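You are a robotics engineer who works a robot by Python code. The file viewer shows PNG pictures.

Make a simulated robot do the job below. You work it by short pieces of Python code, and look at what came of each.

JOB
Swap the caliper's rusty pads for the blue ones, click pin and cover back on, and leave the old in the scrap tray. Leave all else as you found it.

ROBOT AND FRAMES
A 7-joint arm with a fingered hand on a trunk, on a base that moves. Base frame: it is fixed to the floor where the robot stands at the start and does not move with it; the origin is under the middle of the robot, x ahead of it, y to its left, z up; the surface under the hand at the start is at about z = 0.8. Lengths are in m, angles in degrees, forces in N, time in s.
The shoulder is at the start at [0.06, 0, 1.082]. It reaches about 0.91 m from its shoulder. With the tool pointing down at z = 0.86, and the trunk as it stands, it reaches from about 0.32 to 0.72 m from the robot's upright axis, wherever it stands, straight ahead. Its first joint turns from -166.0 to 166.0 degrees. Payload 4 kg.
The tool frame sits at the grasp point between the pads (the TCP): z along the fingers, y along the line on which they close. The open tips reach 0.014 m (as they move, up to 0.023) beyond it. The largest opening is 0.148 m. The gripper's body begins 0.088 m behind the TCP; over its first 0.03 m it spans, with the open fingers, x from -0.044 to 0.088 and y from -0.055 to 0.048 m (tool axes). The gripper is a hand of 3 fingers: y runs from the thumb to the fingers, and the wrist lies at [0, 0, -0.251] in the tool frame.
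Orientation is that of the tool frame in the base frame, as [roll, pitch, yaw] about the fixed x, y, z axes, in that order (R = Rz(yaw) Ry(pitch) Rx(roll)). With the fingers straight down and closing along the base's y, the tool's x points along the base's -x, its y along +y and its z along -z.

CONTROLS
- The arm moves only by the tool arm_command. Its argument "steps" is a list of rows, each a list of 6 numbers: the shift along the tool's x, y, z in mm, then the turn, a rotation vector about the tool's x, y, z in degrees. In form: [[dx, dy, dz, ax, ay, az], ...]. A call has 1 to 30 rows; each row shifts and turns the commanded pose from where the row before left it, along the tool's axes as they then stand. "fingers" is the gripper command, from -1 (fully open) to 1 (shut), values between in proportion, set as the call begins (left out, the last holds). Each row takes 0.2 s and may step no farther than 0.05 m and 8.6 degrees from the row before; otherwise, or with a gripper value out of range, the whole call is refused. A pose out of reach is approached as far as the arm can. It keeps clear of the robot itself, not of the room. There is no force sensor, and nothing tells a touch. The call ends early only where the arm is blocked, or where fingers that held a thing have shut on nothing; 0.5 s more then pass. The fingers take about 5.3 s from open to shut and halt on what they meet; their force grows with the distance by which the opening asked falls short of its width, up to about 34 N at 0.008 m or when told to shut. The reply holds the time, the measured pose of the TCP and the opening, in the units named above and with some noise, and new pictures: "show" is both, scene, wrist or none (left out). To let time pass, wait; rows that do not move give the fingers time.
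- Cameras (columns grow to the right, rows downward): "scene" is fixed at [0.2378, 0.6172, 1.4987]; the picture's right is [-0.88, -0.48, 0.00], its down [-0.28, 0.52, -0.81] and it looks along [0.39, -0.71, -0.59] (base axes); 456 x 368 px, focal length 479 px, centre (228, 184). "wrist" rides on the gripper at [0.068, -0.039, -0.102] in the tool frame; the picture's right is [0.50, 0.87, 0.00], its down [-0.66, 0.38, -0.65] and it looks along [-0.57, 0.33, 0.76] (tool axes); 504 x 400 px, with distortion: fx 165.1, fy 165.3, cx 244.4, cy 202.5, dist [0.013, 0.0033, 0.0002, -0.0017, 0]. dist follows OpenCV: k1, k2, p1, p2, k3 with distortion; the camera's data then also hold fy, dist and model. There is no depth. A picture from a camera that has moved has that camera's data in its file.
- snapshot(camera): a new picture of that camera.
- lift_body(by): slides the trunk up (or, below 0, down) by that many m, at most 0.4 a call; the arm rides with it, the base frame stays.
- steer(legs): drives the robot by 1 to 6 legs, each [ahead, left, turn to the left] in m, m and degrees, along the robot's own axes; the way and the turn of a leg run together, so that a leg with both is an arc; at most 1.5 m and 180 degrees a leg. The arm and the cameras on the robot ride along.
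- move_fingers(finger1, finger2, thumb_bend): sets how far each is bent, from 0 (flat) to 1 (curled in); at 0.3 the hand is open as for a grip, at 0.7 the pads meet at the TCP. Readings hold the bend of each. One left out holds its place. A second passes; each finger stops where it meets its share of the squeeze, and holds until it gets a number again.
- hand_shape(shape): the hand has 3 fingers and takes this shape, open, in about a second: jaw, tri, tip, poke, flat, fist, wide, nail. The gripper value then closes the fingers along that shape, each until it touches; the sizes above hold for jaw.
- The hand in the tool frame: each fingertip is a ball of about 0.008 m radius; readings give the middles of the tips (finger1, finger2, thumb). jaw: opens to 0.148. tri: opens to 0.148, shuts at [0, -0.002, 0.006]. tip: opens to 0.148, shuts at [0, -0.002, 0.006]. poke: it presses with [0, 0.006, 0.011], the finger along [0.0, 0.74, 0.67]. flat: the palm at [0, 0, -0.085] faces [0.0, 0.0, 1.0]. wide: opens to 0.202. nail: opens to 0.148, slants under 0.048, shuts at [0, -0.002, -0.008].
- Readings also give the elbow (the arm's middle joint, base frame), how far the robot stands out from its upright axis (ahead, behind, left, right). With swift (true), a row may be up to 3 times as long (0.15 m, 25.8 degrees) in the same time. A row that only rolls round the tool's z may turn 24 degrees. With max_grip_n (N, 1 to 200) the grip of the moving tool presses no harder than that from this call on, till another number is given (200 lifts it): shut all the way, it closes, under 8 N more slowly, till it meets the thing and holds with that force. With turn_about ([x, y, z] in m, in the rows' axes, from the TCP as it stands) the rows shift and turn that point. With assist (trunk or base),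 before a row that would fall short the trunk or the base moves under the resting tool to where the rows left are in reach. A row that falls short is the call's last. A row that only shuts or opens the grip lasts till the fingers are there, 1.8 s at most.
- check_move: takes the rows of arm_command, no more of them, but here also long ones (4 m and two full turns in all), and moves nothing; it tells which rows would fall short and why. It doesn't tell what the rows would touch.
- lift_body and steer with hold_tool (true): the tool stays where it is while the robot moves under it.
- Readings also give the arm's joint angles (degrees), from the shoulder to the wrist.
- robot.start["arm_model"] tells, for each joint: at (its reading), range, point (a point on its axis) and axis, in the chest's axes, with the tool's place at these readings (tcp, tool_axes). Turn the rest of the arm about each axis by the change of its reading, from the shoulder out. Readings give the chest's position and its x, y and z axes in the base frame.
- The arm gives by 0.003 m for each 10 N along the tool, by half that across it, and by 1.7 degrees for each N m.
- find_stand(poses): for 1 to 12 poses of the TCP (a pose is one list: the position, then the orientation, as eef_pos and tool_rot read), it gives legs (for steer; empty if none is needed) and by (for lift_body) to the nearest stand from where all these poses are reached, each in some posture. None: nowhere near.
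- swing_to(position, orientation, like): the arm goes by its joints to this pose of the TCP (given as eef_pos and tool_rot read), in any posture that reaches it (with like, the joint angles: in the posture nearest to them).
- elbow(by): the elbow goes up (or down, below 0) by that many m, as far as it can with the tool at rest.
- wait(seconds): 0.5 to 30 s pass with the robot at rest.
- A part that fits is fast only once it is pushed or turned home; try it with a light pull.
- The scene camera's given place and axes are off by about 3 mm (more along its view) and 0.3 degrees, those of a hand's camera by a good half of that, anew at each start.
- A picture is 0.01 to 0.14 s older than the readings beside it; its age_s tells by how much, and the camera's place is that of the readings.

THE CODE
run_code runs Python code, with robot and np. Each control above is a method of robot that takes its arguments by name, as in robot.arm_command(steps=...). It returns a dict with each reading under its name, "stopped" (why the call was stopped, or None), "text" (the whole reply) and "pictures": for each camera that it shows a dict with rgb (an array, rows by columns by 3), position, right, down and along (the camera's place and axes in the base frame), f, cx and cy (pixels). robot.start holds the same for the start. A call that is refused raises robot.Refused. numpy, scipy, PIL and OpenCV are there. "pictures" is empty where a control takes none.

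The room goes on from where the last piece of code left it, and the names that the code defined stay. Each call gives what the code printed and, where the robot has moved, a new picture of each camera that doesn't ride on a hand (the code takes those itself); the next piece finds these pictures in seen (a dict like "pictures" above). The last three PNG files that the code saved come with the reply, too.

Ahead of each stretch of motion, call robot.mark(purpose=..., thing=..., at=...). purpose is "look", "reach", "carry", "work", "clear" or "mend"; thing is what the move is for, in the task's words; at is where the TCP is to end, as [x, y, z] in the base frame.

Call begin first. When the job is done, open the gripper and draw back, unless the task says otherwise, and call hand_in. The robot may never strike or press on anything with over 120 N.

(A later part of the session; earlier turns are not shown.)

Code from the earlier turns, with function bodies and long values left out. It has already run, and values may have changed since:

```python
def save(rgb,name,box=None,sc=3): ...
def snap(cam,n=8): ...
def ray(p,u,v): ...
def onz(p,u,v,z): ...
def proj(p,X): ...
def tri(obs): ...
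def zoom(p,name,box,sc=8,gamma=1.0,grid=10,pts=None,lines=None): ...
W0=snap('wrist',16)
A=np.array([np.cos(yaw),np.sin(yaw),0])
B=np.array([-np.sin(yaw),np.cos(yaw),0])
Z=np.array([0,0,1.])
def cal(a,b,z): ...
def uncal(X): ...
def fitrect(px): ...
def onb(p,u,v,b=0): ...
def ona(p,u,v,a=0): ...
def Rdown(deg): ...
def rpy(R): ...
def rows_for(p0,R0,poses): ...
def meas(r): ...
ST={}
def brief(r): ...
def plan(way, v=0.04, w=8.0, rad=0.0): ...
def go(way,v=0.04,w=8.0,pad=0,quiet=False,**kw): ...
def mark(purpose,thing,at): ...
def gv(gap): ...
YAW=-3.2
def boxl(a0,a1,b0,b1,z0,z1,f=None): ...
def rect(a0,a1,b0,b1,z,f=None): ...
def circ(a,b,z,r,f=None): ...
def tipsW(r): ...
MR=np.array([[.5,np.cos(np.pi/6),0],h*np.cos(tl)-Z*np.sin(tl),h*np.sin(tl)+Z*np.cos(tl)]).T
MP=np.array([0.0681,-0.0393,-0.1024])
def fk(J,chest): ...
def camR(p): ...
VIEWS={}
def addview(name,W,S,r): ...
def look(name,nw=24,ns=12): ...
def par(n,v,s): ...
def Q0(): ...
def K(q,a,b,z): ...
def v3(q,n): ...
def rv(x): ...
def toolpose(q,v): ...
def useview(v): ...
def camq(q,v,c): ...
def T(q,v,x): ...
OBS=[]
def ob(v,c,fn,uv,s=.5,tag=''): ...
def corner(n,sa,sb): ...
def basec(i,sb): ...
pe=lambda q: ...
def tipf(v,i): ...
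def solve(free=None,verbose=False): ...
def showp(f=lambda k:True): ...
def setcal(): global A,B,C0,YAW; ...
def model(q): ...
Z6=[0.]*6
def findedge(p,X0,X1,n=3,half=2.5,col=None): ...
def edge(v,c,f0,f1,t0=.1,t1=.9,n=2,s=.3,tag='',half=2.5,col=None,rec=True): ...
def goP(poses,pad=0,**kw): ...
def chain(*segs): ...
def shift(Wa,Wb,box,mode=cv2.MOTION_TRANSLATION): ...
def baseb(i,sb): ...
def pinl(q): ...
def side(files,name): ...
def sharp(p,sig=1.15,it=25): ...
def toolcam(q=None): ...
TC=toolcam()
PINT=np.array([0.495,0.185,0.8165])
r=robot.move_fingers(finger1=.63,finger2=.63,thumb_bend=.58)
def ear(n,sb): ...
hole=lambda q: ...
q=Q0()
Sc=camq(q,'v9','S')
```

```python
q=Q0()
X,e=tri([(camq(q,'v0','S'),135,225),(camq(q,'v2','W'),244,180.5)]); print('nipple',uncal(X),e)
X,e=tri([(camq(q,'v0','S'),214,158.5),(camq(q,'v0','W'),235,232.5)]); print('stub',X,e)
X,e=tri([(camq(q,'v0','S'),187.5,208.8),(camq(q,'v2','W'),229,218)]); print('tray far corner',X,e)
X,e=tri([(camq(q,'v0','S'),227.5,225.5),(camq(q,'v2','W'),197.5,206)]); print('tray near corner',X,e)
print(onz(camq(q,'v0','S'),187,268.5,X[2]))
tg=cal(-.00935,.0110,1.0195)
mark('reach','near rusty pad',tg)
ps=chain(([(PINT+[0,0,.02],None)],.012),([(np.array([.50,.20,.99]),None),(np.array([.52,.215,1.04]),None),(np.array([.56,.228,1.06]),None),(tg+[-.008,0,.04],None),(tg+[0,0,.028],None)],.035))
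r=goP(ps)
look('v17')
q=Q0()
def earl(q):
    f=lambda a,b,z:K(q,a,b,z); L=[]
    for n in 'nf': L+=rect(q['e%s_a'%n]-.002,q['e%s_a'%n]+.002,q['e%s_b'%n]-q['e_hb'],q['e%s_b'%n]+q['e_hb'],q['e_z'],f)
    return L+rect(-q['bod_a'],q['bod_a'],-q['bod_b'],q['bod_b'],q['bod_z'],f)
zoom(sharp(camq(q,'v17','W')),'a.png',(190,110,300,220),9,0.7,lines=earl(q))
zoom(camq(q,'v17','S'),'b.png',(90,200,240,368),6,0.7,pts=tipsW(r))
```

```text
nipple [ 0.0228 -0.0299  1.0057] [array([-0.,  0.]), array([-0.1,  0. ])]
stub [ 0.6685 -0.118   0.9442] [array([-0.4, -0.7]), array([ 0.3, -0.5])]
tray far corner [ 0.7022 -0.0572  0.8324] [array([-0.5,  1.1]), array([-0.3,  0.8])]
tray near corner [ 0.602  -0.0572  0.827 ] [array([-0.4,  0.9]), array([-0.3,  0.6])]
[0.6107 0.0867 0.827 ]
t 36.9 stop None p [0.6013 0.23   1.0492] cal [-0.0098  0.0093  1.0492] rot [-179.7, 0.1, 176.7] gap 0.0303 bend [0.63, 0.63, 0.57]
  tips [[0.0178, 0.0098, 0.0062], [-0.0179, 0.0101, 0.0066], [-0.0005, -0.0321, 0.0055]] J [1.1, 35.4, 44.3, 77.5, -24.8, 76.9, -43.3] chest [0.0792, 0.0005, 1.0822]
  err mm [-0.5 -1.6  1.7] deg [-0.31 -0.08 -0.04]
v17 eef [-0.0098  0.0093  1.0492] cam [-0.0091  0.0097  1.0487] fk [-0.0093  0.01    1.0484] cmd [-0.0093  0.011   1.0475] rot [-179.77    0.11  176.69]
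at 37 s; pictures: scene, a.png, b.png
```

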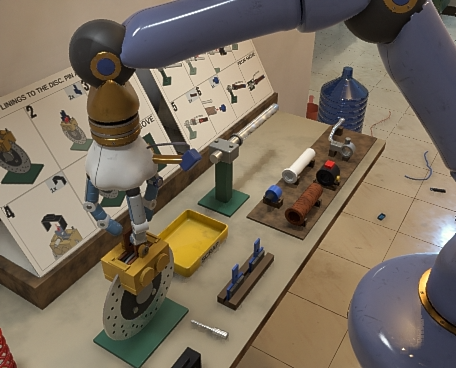

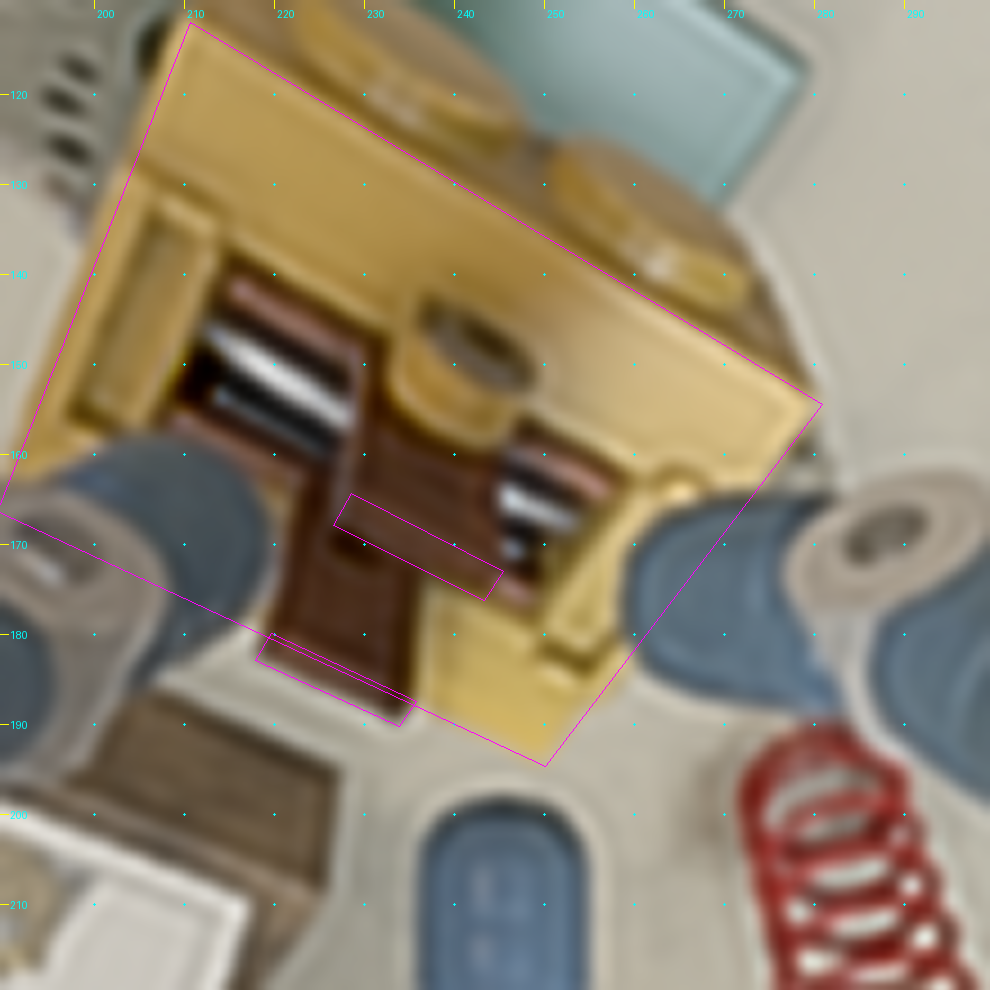

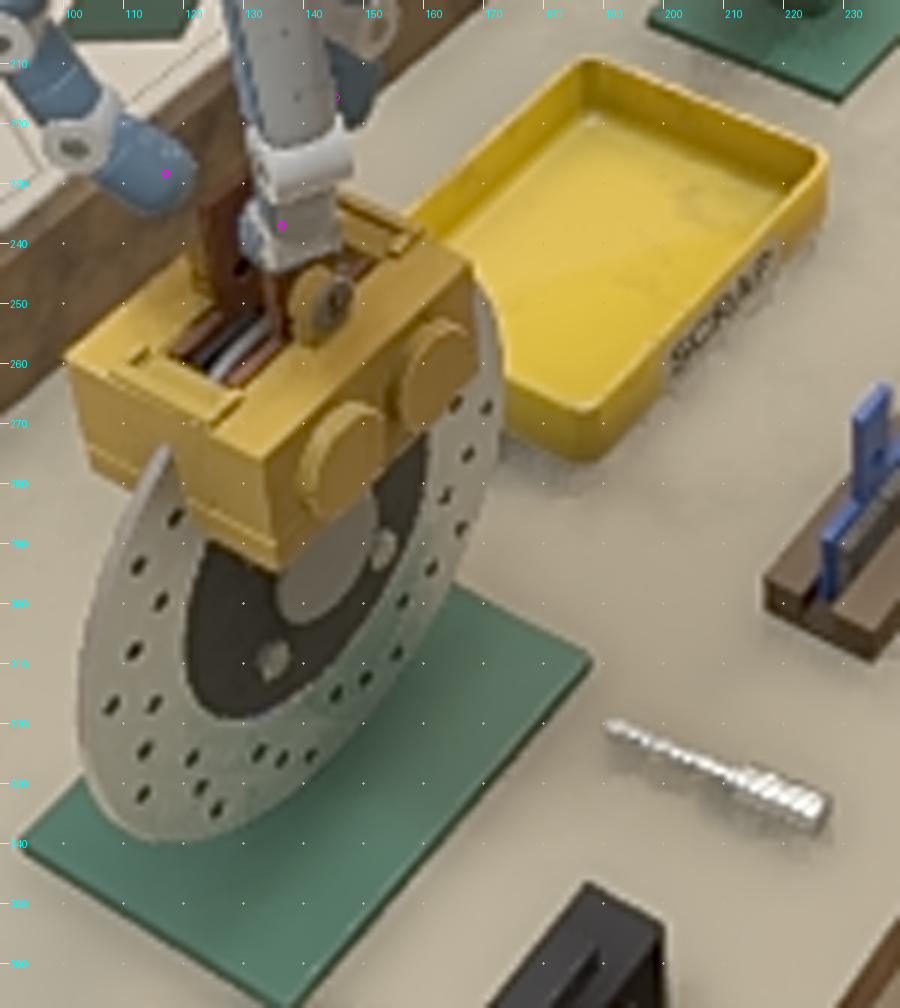

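```python
tg=cal(-.00935,.0112,1.0185)
r=go([(tg,None)],v=.01,max_grip_n=10)
look('v18')
q=Q0()
zoom(sharp(camq(q,'v18','W')),'/tmp/1.png',(195,120,295,220),8,0.7,lines=earl(q))
r=robot.move_fingers(finger1=.70,finger2=.70,thumb_bend=.64); brief(r)
look('v19')
zoom(sharp(camq(q,'v19','W')),'/tmp/2.png',(195,120,295,220),8,0.7,lines=earl(q))
side(['/tmp/1.png','/tmp/2.png'],'a.png')
import os
def rm():
    for f in os.listdir('/tmp'):
        if f in ('1.png','2.png','3.png','4.png'): os.remove('/tmp/'+f)
rm()
zoom(camq(q,'v19','S'),'b.png',(90,195,180,285),10,0.7,pts=tipsW(r))
print([uncal(t) for t in tipsW(r)])
```

```text
t 38.1 stop None p [0.6006 0.232  1.0214] cal [-0.0106  0.0113  1.0214] rot [-179.7, 0.2, 176.7] gap 0.0303 bend [0.63, 0.63, 0.57]
  tips [[0.0178, 0.0098, 0.0062], [-0.0179, 0.0101, 0.0066], [-0.0005, -0.0321, 0.0055]] J [1.0, 36.5, 43.4, 80.8, -25.7, 72.6, -42.4] chest [0.0792, 0.0004, 1.0822]
  err mm [-1.2  0.2  2.9] deg [-0.31 -0.18 -0.04]
v18 eef [-0.0106  0.0113  1.0214] cam [-0.009   0.0108  1.0203] fk [-0.0092  0.0109  1.0205] cmd [-0.0093  0.0112  1.0185] rot [-179.72    0.24  176.71]
t 39.3 stop None p [0.6024 0.229  1.0217] cal [-0.0086  0.0084  1.0217] rot [-179.7, 0.3, 176.5] gap 0.0125 bend [0.68, 0.68, 0.64]
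  tips [[0.0097, 0.0059, 0.0059], [-0.009, 0.0045, 0.0062], [-0.0003, -0.021, 0.007]] J [1.1, 36.4, 43.4, 80.8, -25.7, 72.7, -42.4] chest [0.079, -0.0003, 1.0822]
  err mm [ 0.6 -2.8  3.2] deg [-0.32 -0.28 -0.24]
v19 eef [-0.0086  0.0084  1.0217] cam [-0.009   0.0081  1.0222] fk [-0.009   0.0098  1.0213] cmd [-0.0093  0.0112  1.0185] rot [-179.67    0.26  176.52]
[array([-0.0182,  0.0143,  1.0157]), array([0.0005, 0.0128, 1.0155]), array([-0.0083, -0.0126,  1.0148])]
at 39 s; pictures: scene, a.png, b.png
```

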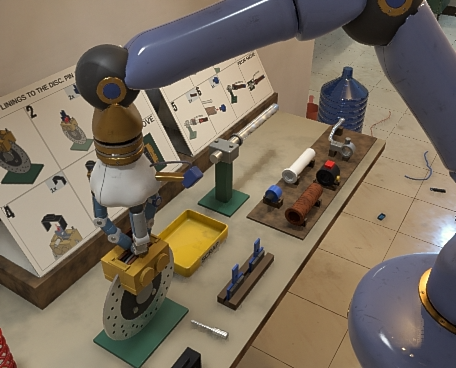

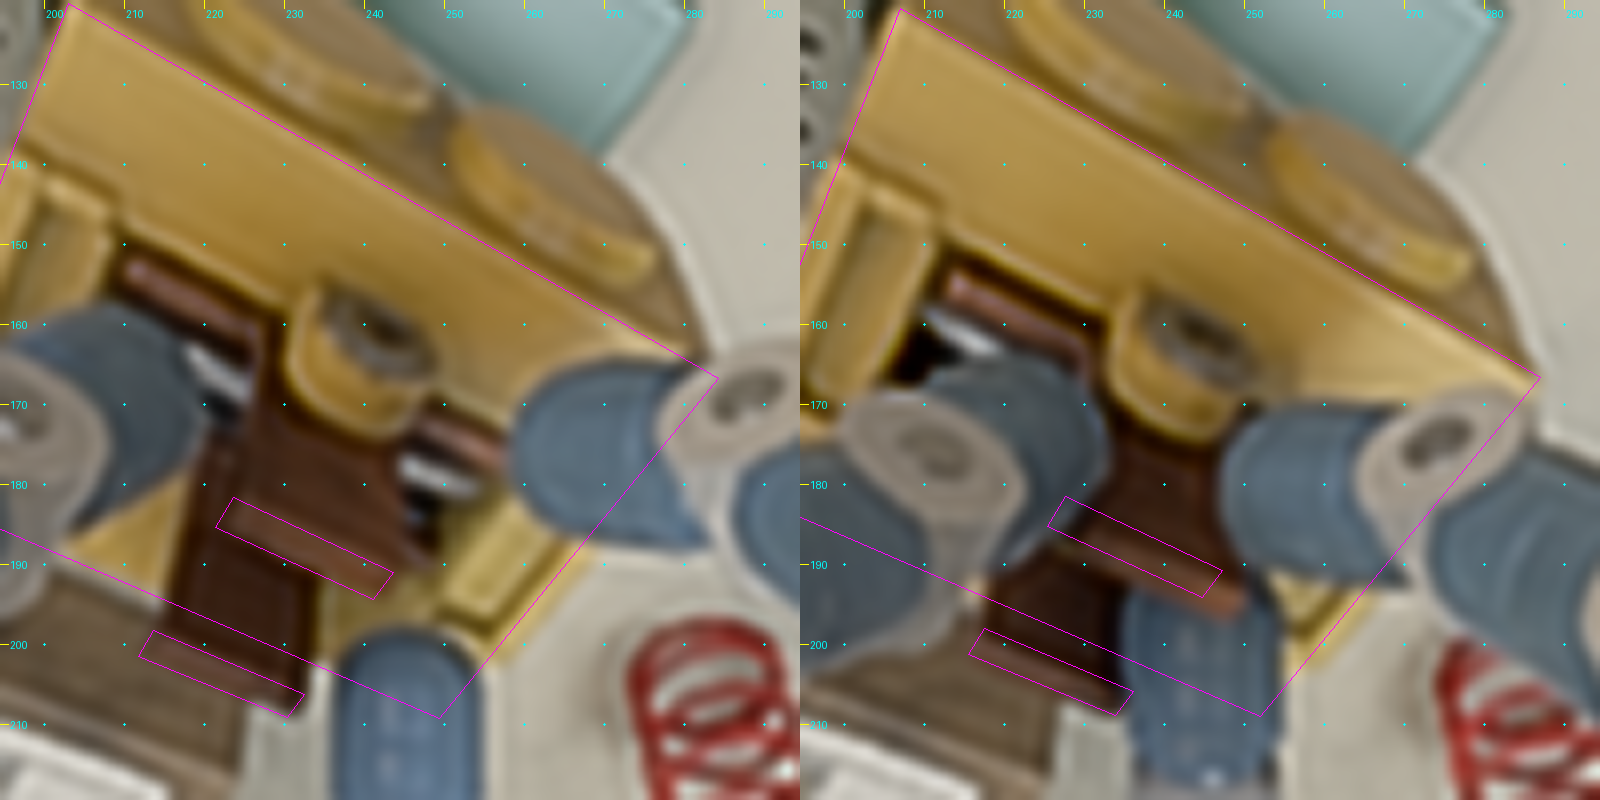

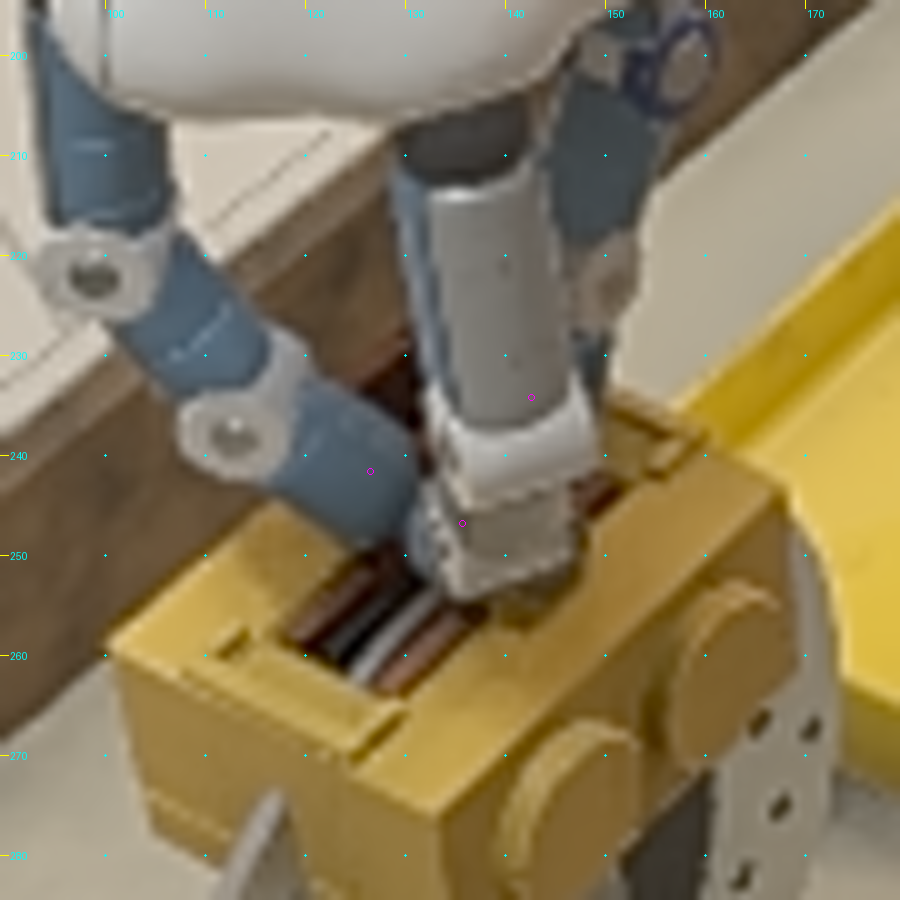

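```python
ST['p']=ST['p']+[0,0,.0017]
tg=cal(-.0092,.0080,1.066)
mark('work','near rusty pad',tg)
r=goP(chain(([(cal(-.0092,.0082,1.027),None)],.004),([(tg,None)],.01)))
look('v20')
q=Q0()
zoom(sharp(camq(q,'v20','W')),'a.png',(195,100,295,210),10,0.6)
zoom(camq(q,'v20','S'),'b.png',(95,195,175,285),12,0.6,pts=tipsW(r))
print([uncal(t) for t in tipsW(r)])
```

```text
t 41.5 stop None p [0.6011 0.2272 1.0664] cal [-0.0098  0.0065  1.0664] rot [-179.9, 0.3, 176.7] gap 0.0097 bend [0.69, 0.7, 0.64]
  tips [[0.0071, 0.0046, 0.0053], [-0.0082, 0.004, 0.0064], [0.0001, -0.0196, 0.0065]] J [1.2, 34.2, 44.2, 76.0, -23.8, 78.9, -44.3] chest [0.0792, 0.0003, 1.0822]
  err mm [-0.7 -1.4  0.4] deg [-0.12 -0.29 -0.04]
v20 eef [-0.0098  0.0065  1.0664] cam [-0.0089  0.0067  1.0659] fk [-0.0096  0.0072  1.0654] cmd [-0.0092  0.008   1.066 ] rot [-179.85    0.24  176.66]
[array([-0.0169,  0.0111,  1.0611]), array([-0.0016,  0.0105,  1.06  ]), array([-0.0098, -0.0131,  1.0599])]
at 41 s; pictures: scene, a.png, b.png
```

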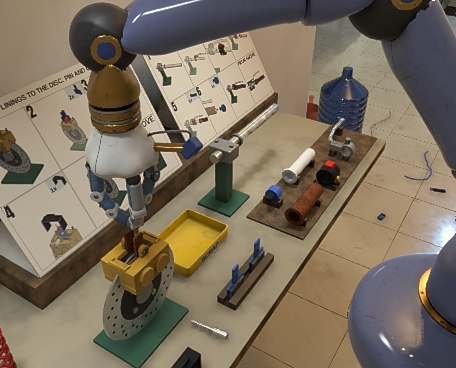

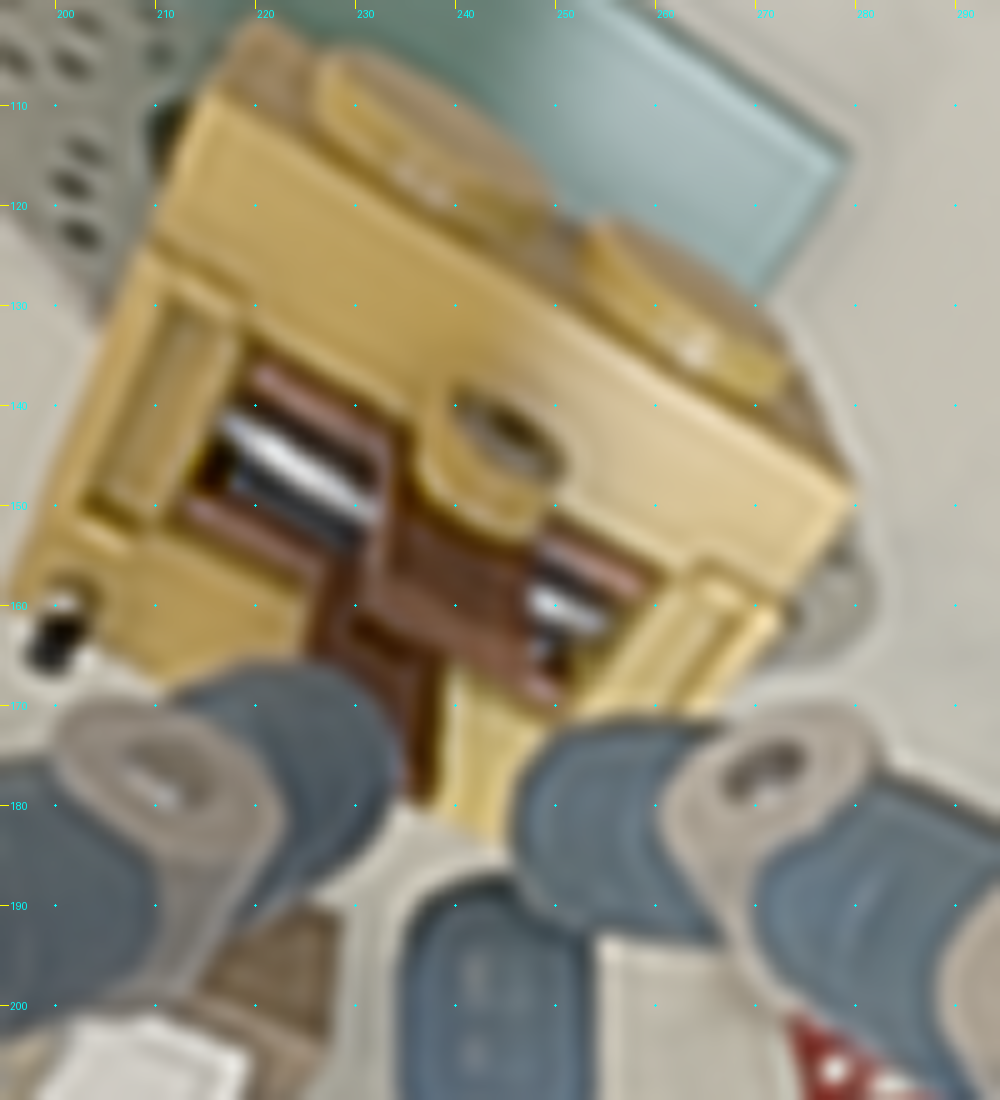

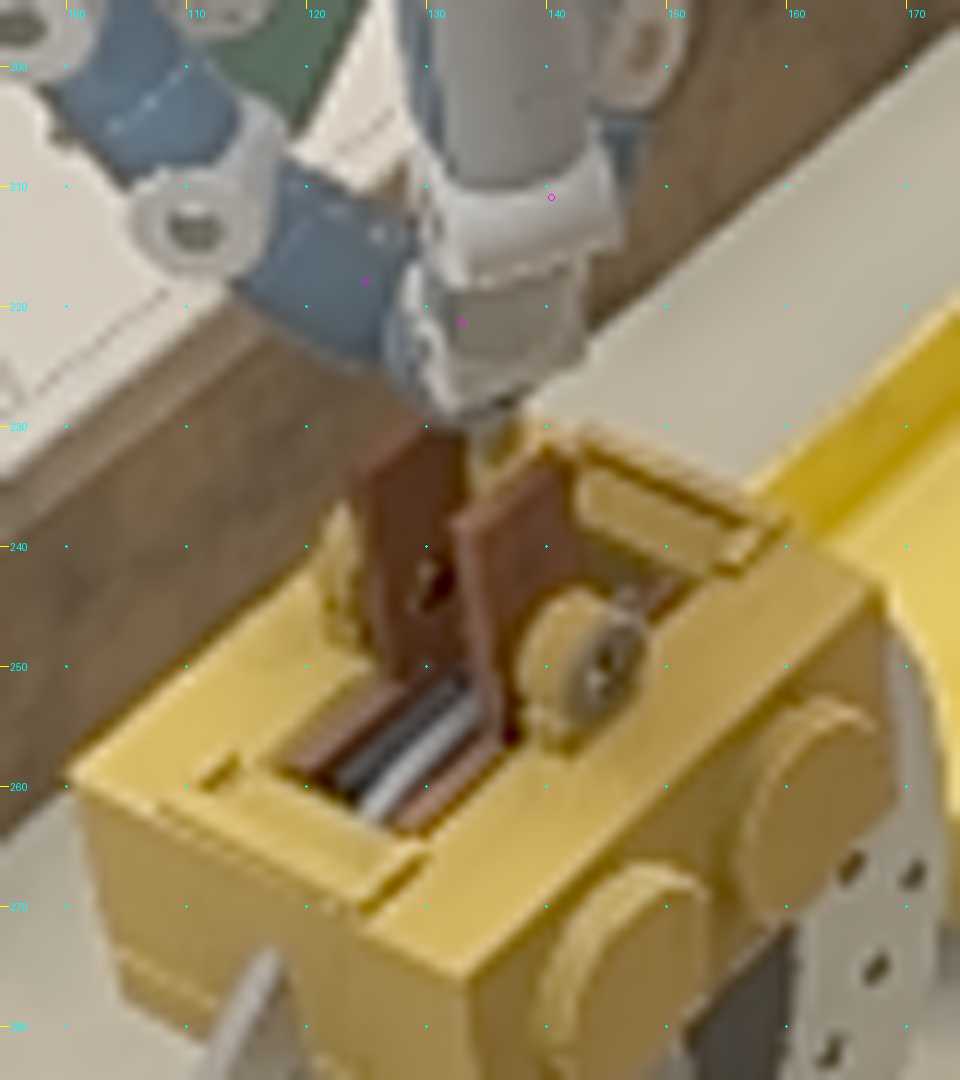

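```python
ST['p']=ST['p']+[0,-.0007,0]
tg=cal(-.0093,.0078,1.018)
mark('mend','near rusty pad',tg)
r=goP(chain(([(cal(-.0093,.0078,1.040),None)],.0045),([(tg,None)],.008)),fingers=gv(.044),max_grip_n=20)
look('v21')
q=Q0()
zoom(sharp(camq(q,'v21','W')),'a.png',(195,120,295,220),10,0.6,lines=earl(q),pts=tipsW(r))
print([uncal(t) for t in tipsW(r)])
```

```text
t 44.0 stop None p [0.6003 0.2293 1.0177] cal [-0.0107  0.0086  1.0177] rot [-179.8, 0.3, 176.7] gap 0.0448 bend [0.58, 0.58, 0.58]
  tips [[0.0258, 0.0152, 0.0045], [-0.0262, 0.0154, 0.0064], [0.0, -0.0304, 0.006]] J [1.0, 36.2, 42.7, 81.4, -25.3, 72.0, -42.8] chest [0.0792, 0.0004, 1.0822]
  err mm [-1.4  0.9 -0.3] deg [-0.22 -0.29 -0.04]
v21 eef [-0.0107  0.0086  1.0177] cam [-0.0082  0.0092  1.0172] fk [-0.0091  0.0082  1.0181] cmd [-0.0093  0.0078  1.018 ] rot [-179.79    0.24  176.7 ]
[array([-0.0365,  0.0237,  1.013 ]), array([0.0155, 0.024 , 1.0114]), array([-0.0107, -0.0218,  1.0118])]
at 44 s; pictures: scene, a.png
```

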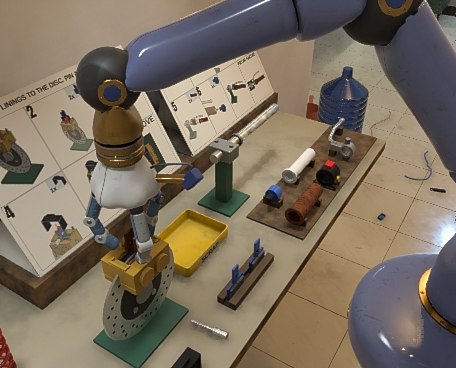

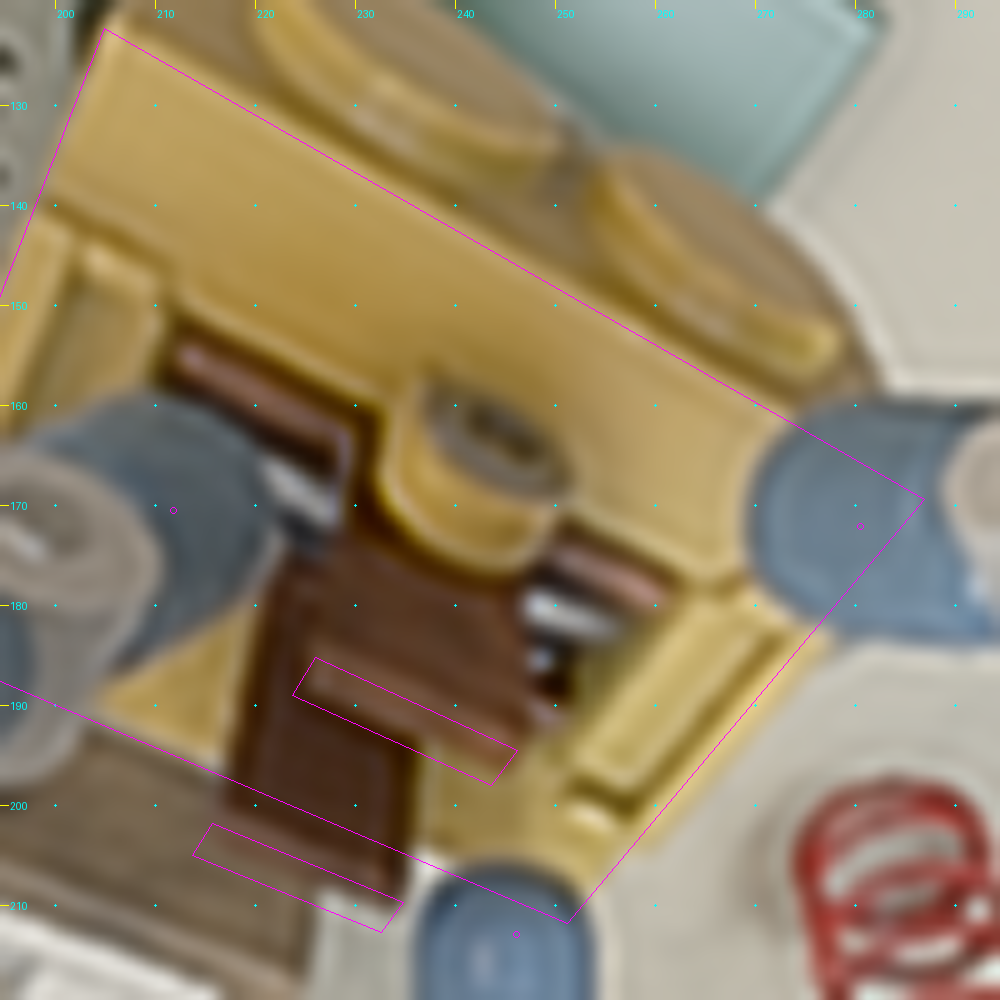

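```python
r=robot.arm_command(steps=[Z6],fingers=1.0,max_grip_n=20); brief(r)
look('v22')
zoom(sharp(camq(q,'v22','W')),'a.png',(195,120,295,220),10,0.6,lines=earl(q),pts=tipsW(r))
print([uncal(t) for t in tipsW(r)])
print(shift(VIEWS['v21']['W'],VIEWS['v22']['W'],(200,115,285,155)))
```

```text
t 46.5 stop None p [0.6047 0.2292 1.0177] cal [-0.0063  0.0087  1.0177] rot [-179.8, 0.5, 176.9] gap 0.0132 bend [0.73, 0.74, 0.63]
  tips [[-0.0001, 0.0057, 0.0017], [-0.0016, -0.0038, 0.002], [0.0008, -0.017, 0.0043]] J [0.9, 36.3, 42.6, 81.1, -25.4, 72.1, -43.0] chest [0.0801, 0.0013, 1.0823]
  err mm [ 3.   0.8 -0.3] deg [-0.23 -0.49  0.16]
v22 eef [-0.0063  0.0087  1.0177] cam [-0.0057  0.0092  1.0181] fk [-0.0076  0.0081  1.0186] cmd [-0.0093  0.0078  1.018 ] rot [-179.82    0.43  176.86]
[array([-0.0062,  0.0144,  1.016 ]), array([-0.0047,  0.0049,  1.0157]), array([-0.007 , -0.0083,  1.0135])]
(array([ 1.49, -2.38]), 0.979)
at 46 s; pictures: scene, a.png
```

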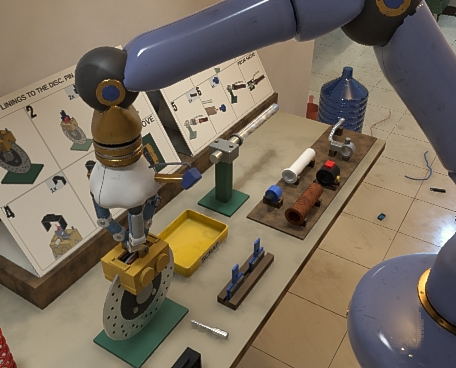

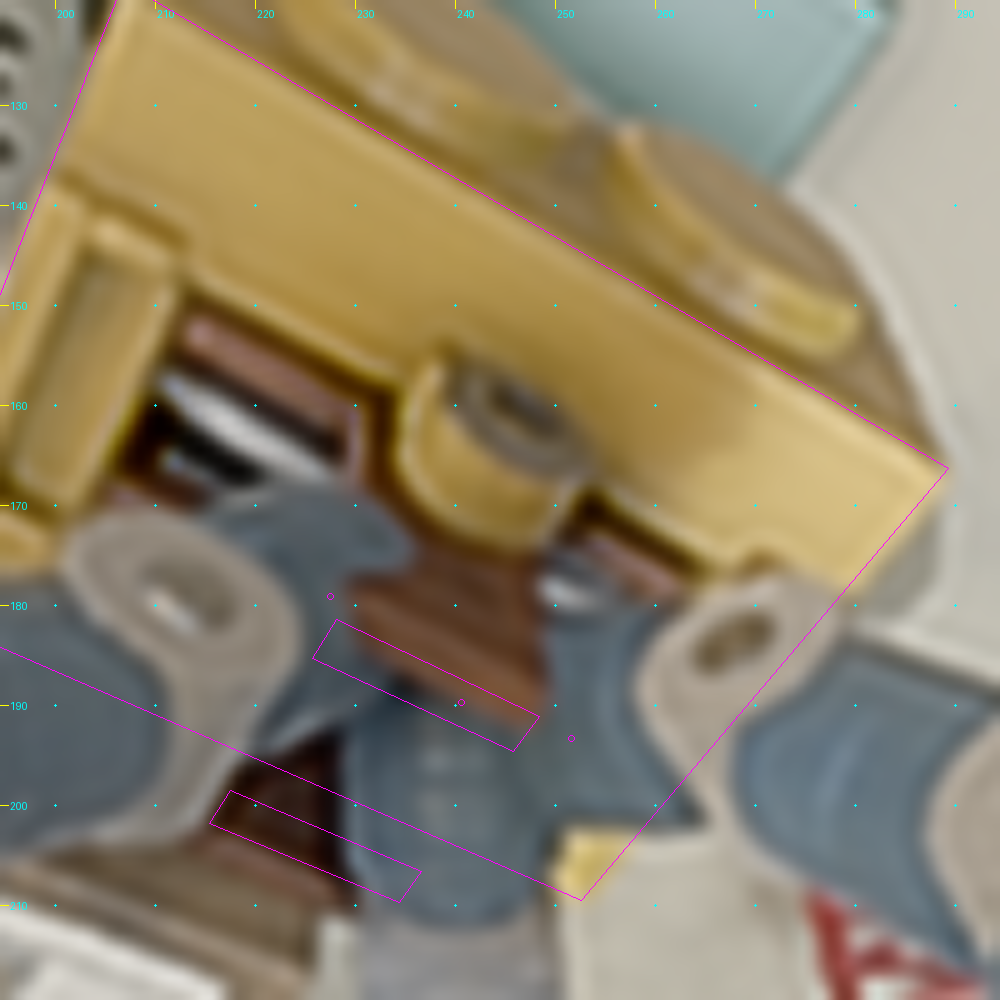

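```python
tg=cal(-.0085,-.0005,1.0206)
mark('mend','near rusty pad',tg)
r=robot.arm_command(steps=[Z6],fingers=gv(.040)); brief(r)
ps=chain(([(cal(-.009,.007,1.034),Rdown(YAW-4)),(cal(-.0085,.003,1.043),Rdown(YAW-25)),(cal(-.0085,0,1.043),Rdown(YAW-70)),(cal(-.0085,-.0005,1.034),Rdown(YAW-90))],.01,8.3),([(tg,None)],.007))
r=goP(ps)
look('v23')
zoom(sharp(camq(q,'v23','W')),'a.png',(195,120,295,220),10,0.6,lines=earl(q),pts=tipsW(r))
zoom(camq(q,'v23','S'),'b.png',(90,195,180,285),10,0.7,pts=tipsW(r),lines=earl(q))
print([uncal(t) for t in tipsW(r)])
```

```text
t 47.6 stop None p [0.6008 0.2296 1.0191] cal [-0.0102  0.0089  1.0191] rot [-179.7, 0.3, 176.7] gap 0.0396 bend [0.6, 0.59, 0.59]
  tips [[0.0242, 0.0144, 0.0057], [-0.025, 0.0144, 0.0052], [0.0005, -0.0285, 0.0054]] J [1.0, 36.2, 42.7, 81.4, -25.2, 72.0, -42.8] chest [0.08, 0.0002, 1.0816]
  err mm [-0.9  1.2  1.1] deg [-0.32 -0.28 -0.04]
t 51.6 stop None p [0.6019 0.2196 1.0215] cal [-0.0085 -0.001   1.0215] rot [179.9, 0.2, 86.7] gap 0.0395 bend [0.6, 0.59, 0.59]
  tips [[0.0242, 0.0144, 0.0057], [-0.0245, 0.0142, 0.0059], [0.0005, -0.0285, 0.0054]] J [-8.6, 31.4, 25.0, 81.9, -13.9, 69.7, 38.6] chest [0.0799, -0.0002, 1.0809]
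  err mm [-0.1 -0.5  0.9] deg [-0.21 -0.09  0.04]
v23 eef [-0.0085 -0.001   1.0215] cam [-0.0088 -0.0019  1.0218] fk [-0.0077 -0.0016  1.0217] cmd [-0.0085 -0.0005  1.0206] rot [179.9    0.27  86.66]
[array([0.0058, 0.0232, 1.0157]), array([ 0.0057, -0.0255,  1.0157]), array([-0.037 , -0.0005,  1.016 ])]
at 52 s; pictures: scene, a.png, b.png
```

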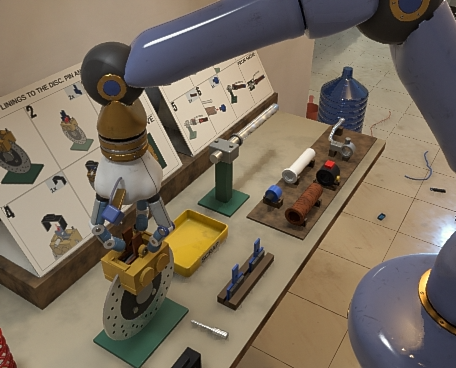

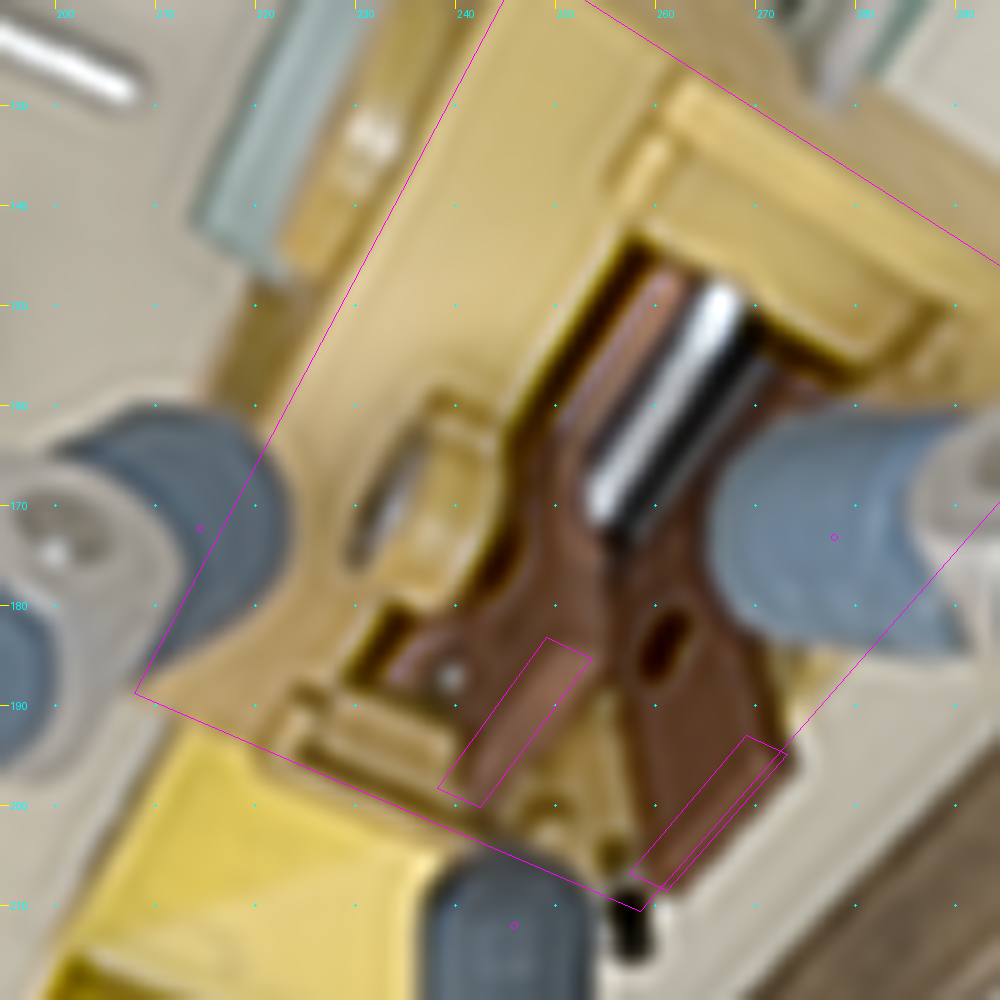

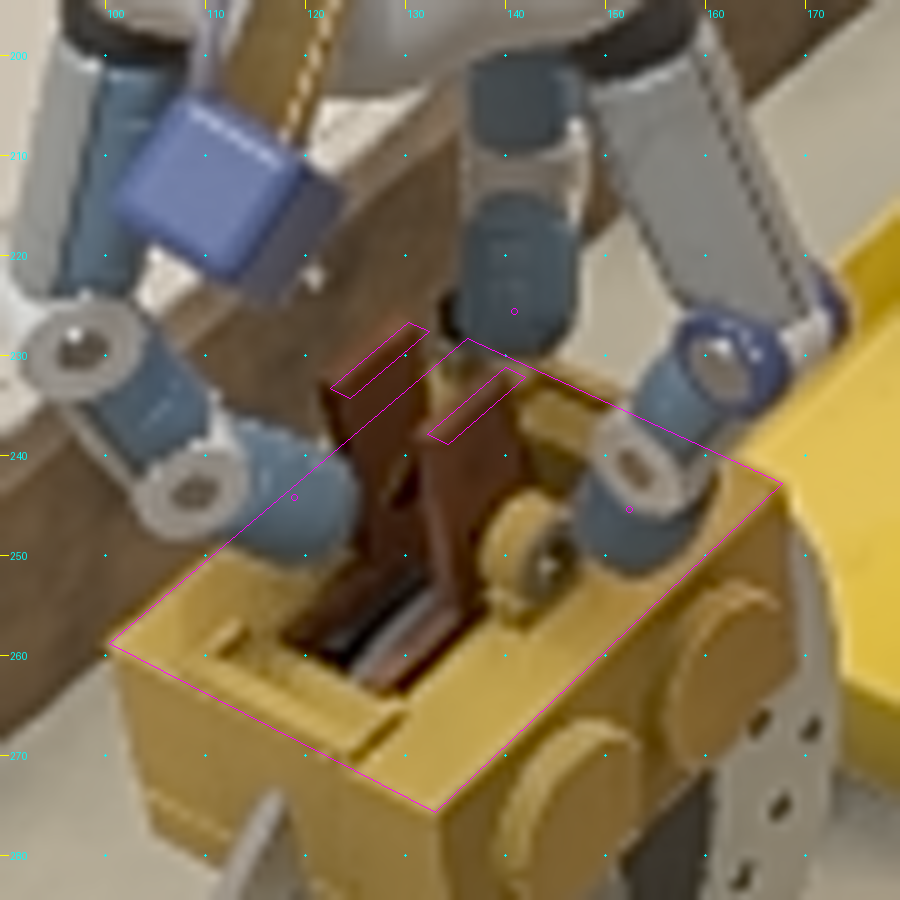

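```python
r=go([(ST['p']+.0003*A+.0009*B-.0009*Z,None)],v=.003,fingers=gv(.024))
r=robot.move_fingers(finger1=.682,finger2=.682,thumb_bend=.718); brief(r)
look('v24')
zoom(sharp(camq(q,'v24','W')),'a.png',(195,120,295,220),10,0.6,lines=earl(q),pts=tipsW(r))
zoom(camq(q,'v24','S'),'b.png',(90,195,180,285),10,0.7,pts=tipsW(r),lines=earl(q))
print([uncal(t) for t in tipsW(r)])
print(shift(VIEWS['v23']['W'],VIEWS['v24']['W'],(225,105,295,142)))
```

```text
t 52.3 stop None p [0.6022 0.2208 1.0197] cal [-0.0083  0.0002  1.0197] rot [179.9, 0.2, 86.7] gap 0.0262 bend [0.63, 0.63, 0.63]
  tips [[0.0187, 0.0107, 0.0059], [-0.019, 0.0112, 0.0062], [-0.0002, -0.0205, 0.0058]] J [-8.9, 31.7, 25.0, 81.7, -14.0, 69.7, 38.8] chest [0.0798, -0.0003, 1.0809]
  err mm [-0.1 -0.2  0. ] deg [-0.21 -0.09  0.04]
t 53.6 stop None p [0.6003 0.222  1.0199] cal [-0.0103  0.0013  1.0199] rot [-179.8, 0.4, 86.7] gap 0.0043 bend [0.68, 0.68, 0.7]
  tips [[0.0096, 0.0061, 0.0059], [-0.0097, 0.0062, 0.0065], [0.0007, -0.0105, 0.0071]] J [-8.8, 31.7, 25.1, 81.7, -13.8, 70.1, 38.7] chest [0.0788, 0.0001, 1.0807]
  err mm [-2.   1.   0.2] deg [-0.39  0.22  0.03]
v24 eef [-0.0103  0.0013  1.0199] cam [-0.0102 -0.0009  1.0206] fk [-0.0098  0.0003  1.0203] cmd [-0.0082  0.0004  1.0197] rot [-179.81    0.29   86.68]
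[array([-0.0042,  0.0109,  1.0139]), array([-0.0041, -0.0085,  1.0134]), array([-0.0208,  0.0019,  1.0128])]
(array([1.67, 3.42]), 0.978)
at 54 s; pictures: scene, a.png, b.png
```

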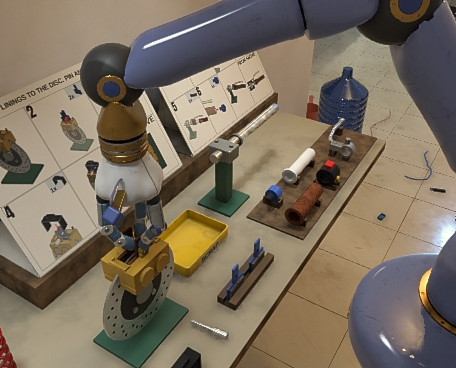

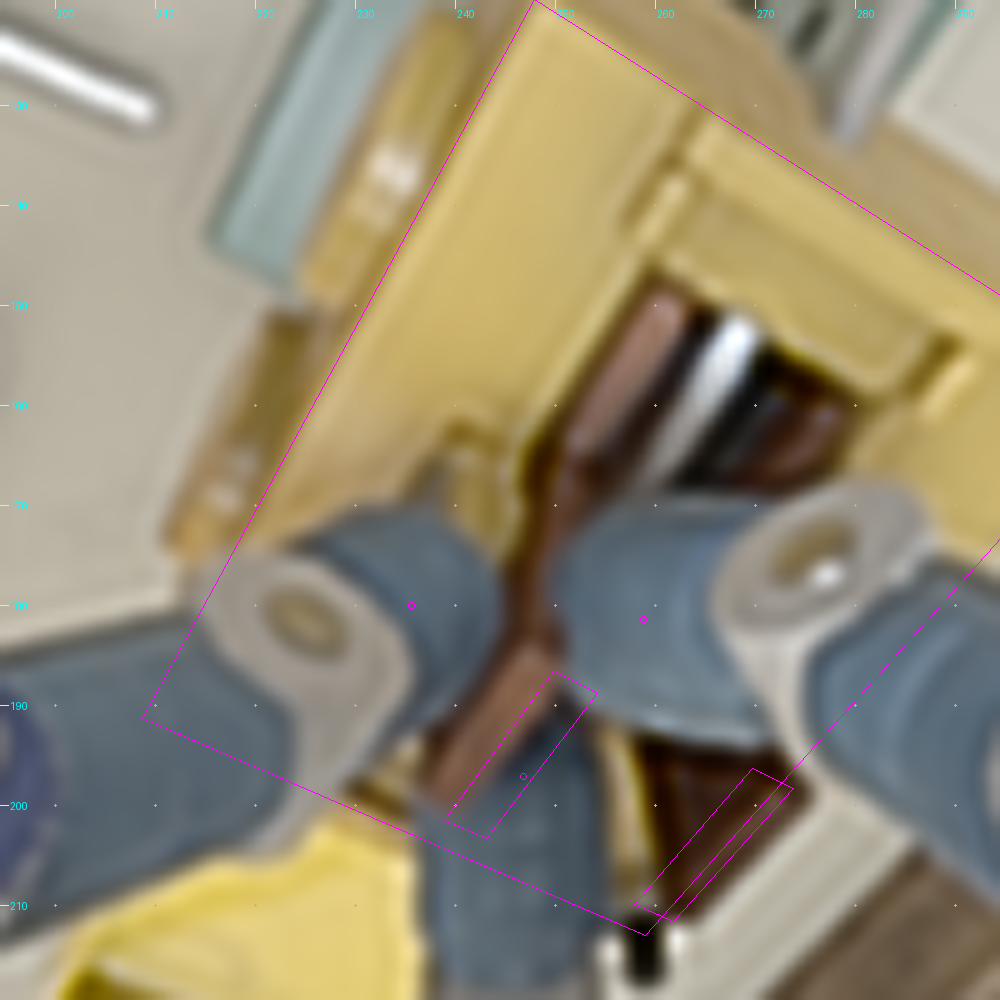

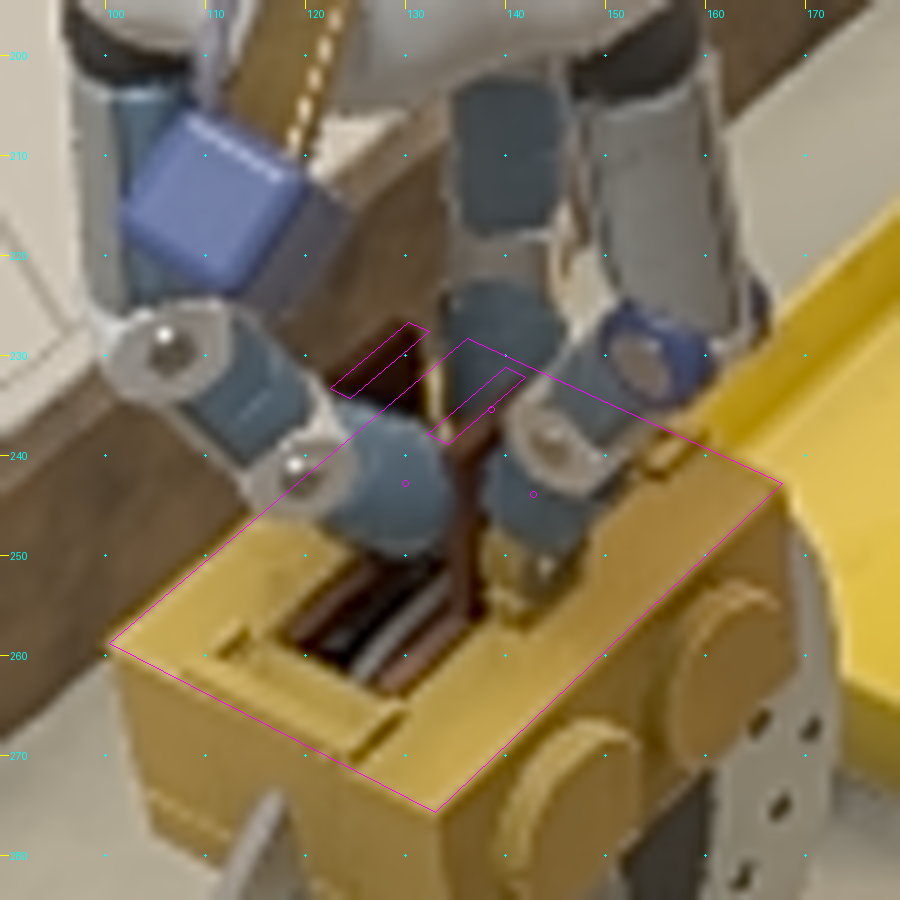

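```python
tg=cal(-.0075,.0002,1.068)
mark('work','near rusty pad',tg)
r=go([(cal(-.0075,.0002,1.029),None)],v=.003)
look('v25')
zoom(sharp(camq(q,'v25','W')),'a.png',(195,120,295,220),10,0.6,lines=earl(q),pts=tipsW(r))
zoom(camq(q,'v25','S'),'b.png',(90,195,180,285),10,0.7,pts=tipsW(r),lines=earl(q))
```

```text
t 55.1 stop None p [0.6019 0.2206 1.0274] cal [-0.0086 -0.      1.0274] rot [179.9, 0.3, 86.6] gap 0.004 bend [0.66, 0.66, 0.7]
  tips [[0.0123, 0.0096, 0.0069], [-0.0115, 0.0095, 0.0054], [0.0006, -0.0062, 0.0063]] J [-8.8, 31.2, 25.1, 80.9, -13.7, 70.9, 38.6] chest [0.0808, 0.0009, 1.0809]
  err mm [-1.1 -0.2 -1.6] deg [-0.31 -0.08 -0.06]
v25 eef [-0.0086 -0.      1.0274] cam [-0.0079 -0.0006  1.0286] fk [-0.008   0.0002  1.0289] cmd [-0.0075  0.0002  1.029 ] rot [179.89   0.23  86.63]
at 55 s; pictures: scene, a.png, b.png
```

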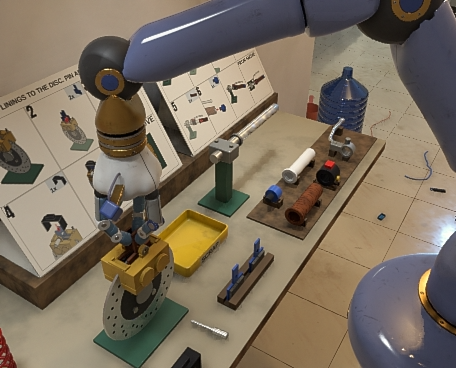

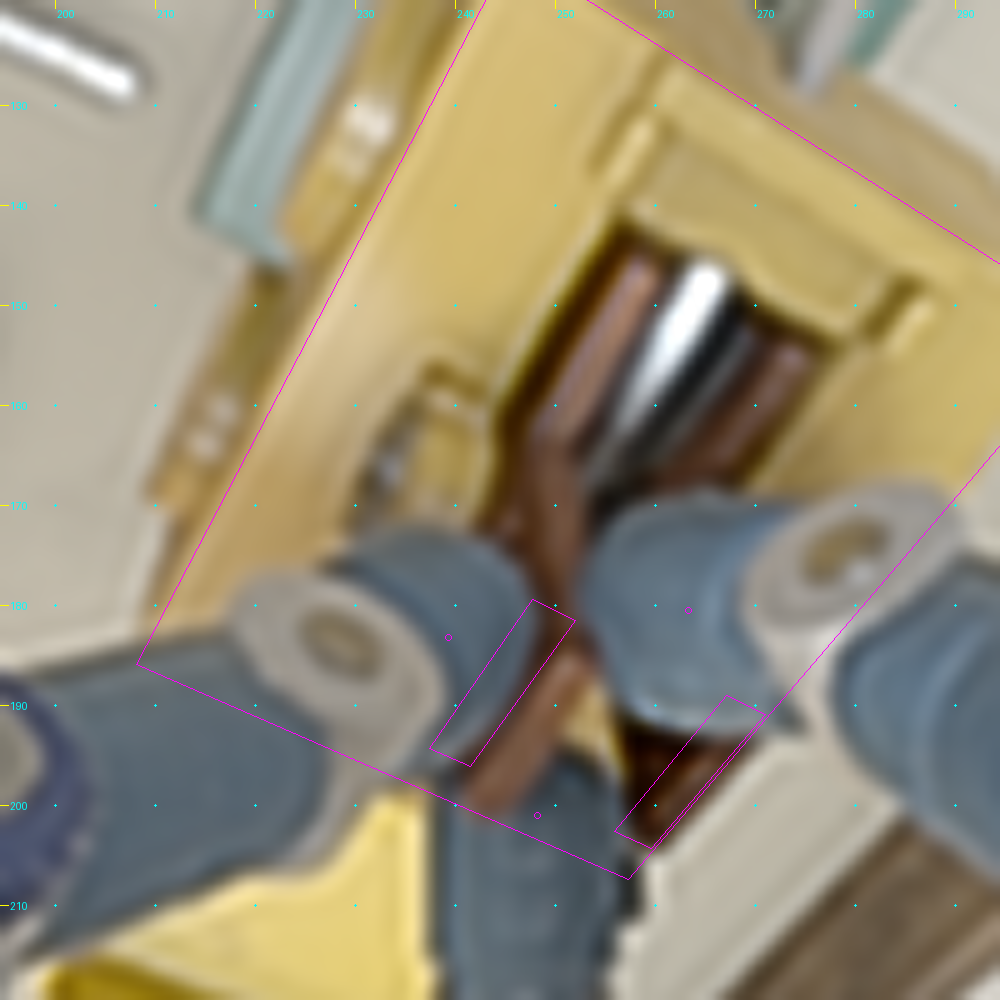

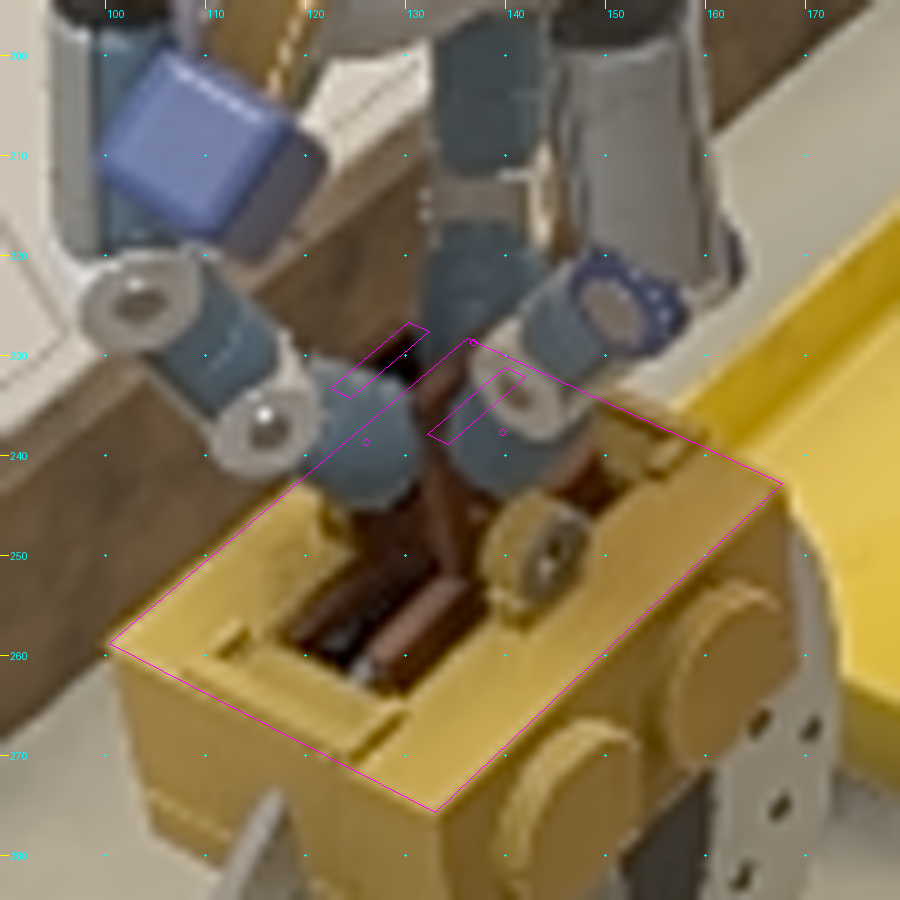

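```python
r=goP(chain(([(cal(-.0103,.0002,1.037),None),(cal(-.0103,.0002,1.068),None)],.008)))
look('v26')
zoom(sharp(camq(q,'v26','W')),'a.png',(195,110,295,210),10,0.6,lines=earl(q),pts=tipsW(r))
zoom(camq(q,'v26','S'),'b.png',(90,190,180,280),11,0.7,pts=tipsW(r),lines=earl(q))
```

```text
t 56.7 stop None p [0.5999 0.2202 1.0688] cal [-0.0106 -0.0005  1.0688] rot [179.8, 0.2, 86.6] gap 0.0023 bend [0.68, 0.7, 0.69]
  tips [[0.0102, 0.0055, 0.0064], [-0.0048, 0.0086, 0.0059], [-0.0005, -0.0083, 0.0053]] J [-9.0, 29.2, 25.3, 76.7, -12.7, 76.8, 37.7] chest [0.0808, 0.0008, 1.0809]
  err mm [-0.3 -0.7  0.8] deg [-0.21 -0.19 -0.06]
v26 eef [-0.0106 -0.0005  1.0688] cam [-0.0108 -0.0005  1.0682] fk [-0.0103 -0.0009  1.0692] cmd [-0.0103  0.0002  1.068 ] rot [179.9    0.18  86.63]
at 57 s; pictures: scene, a.png, b.png
```

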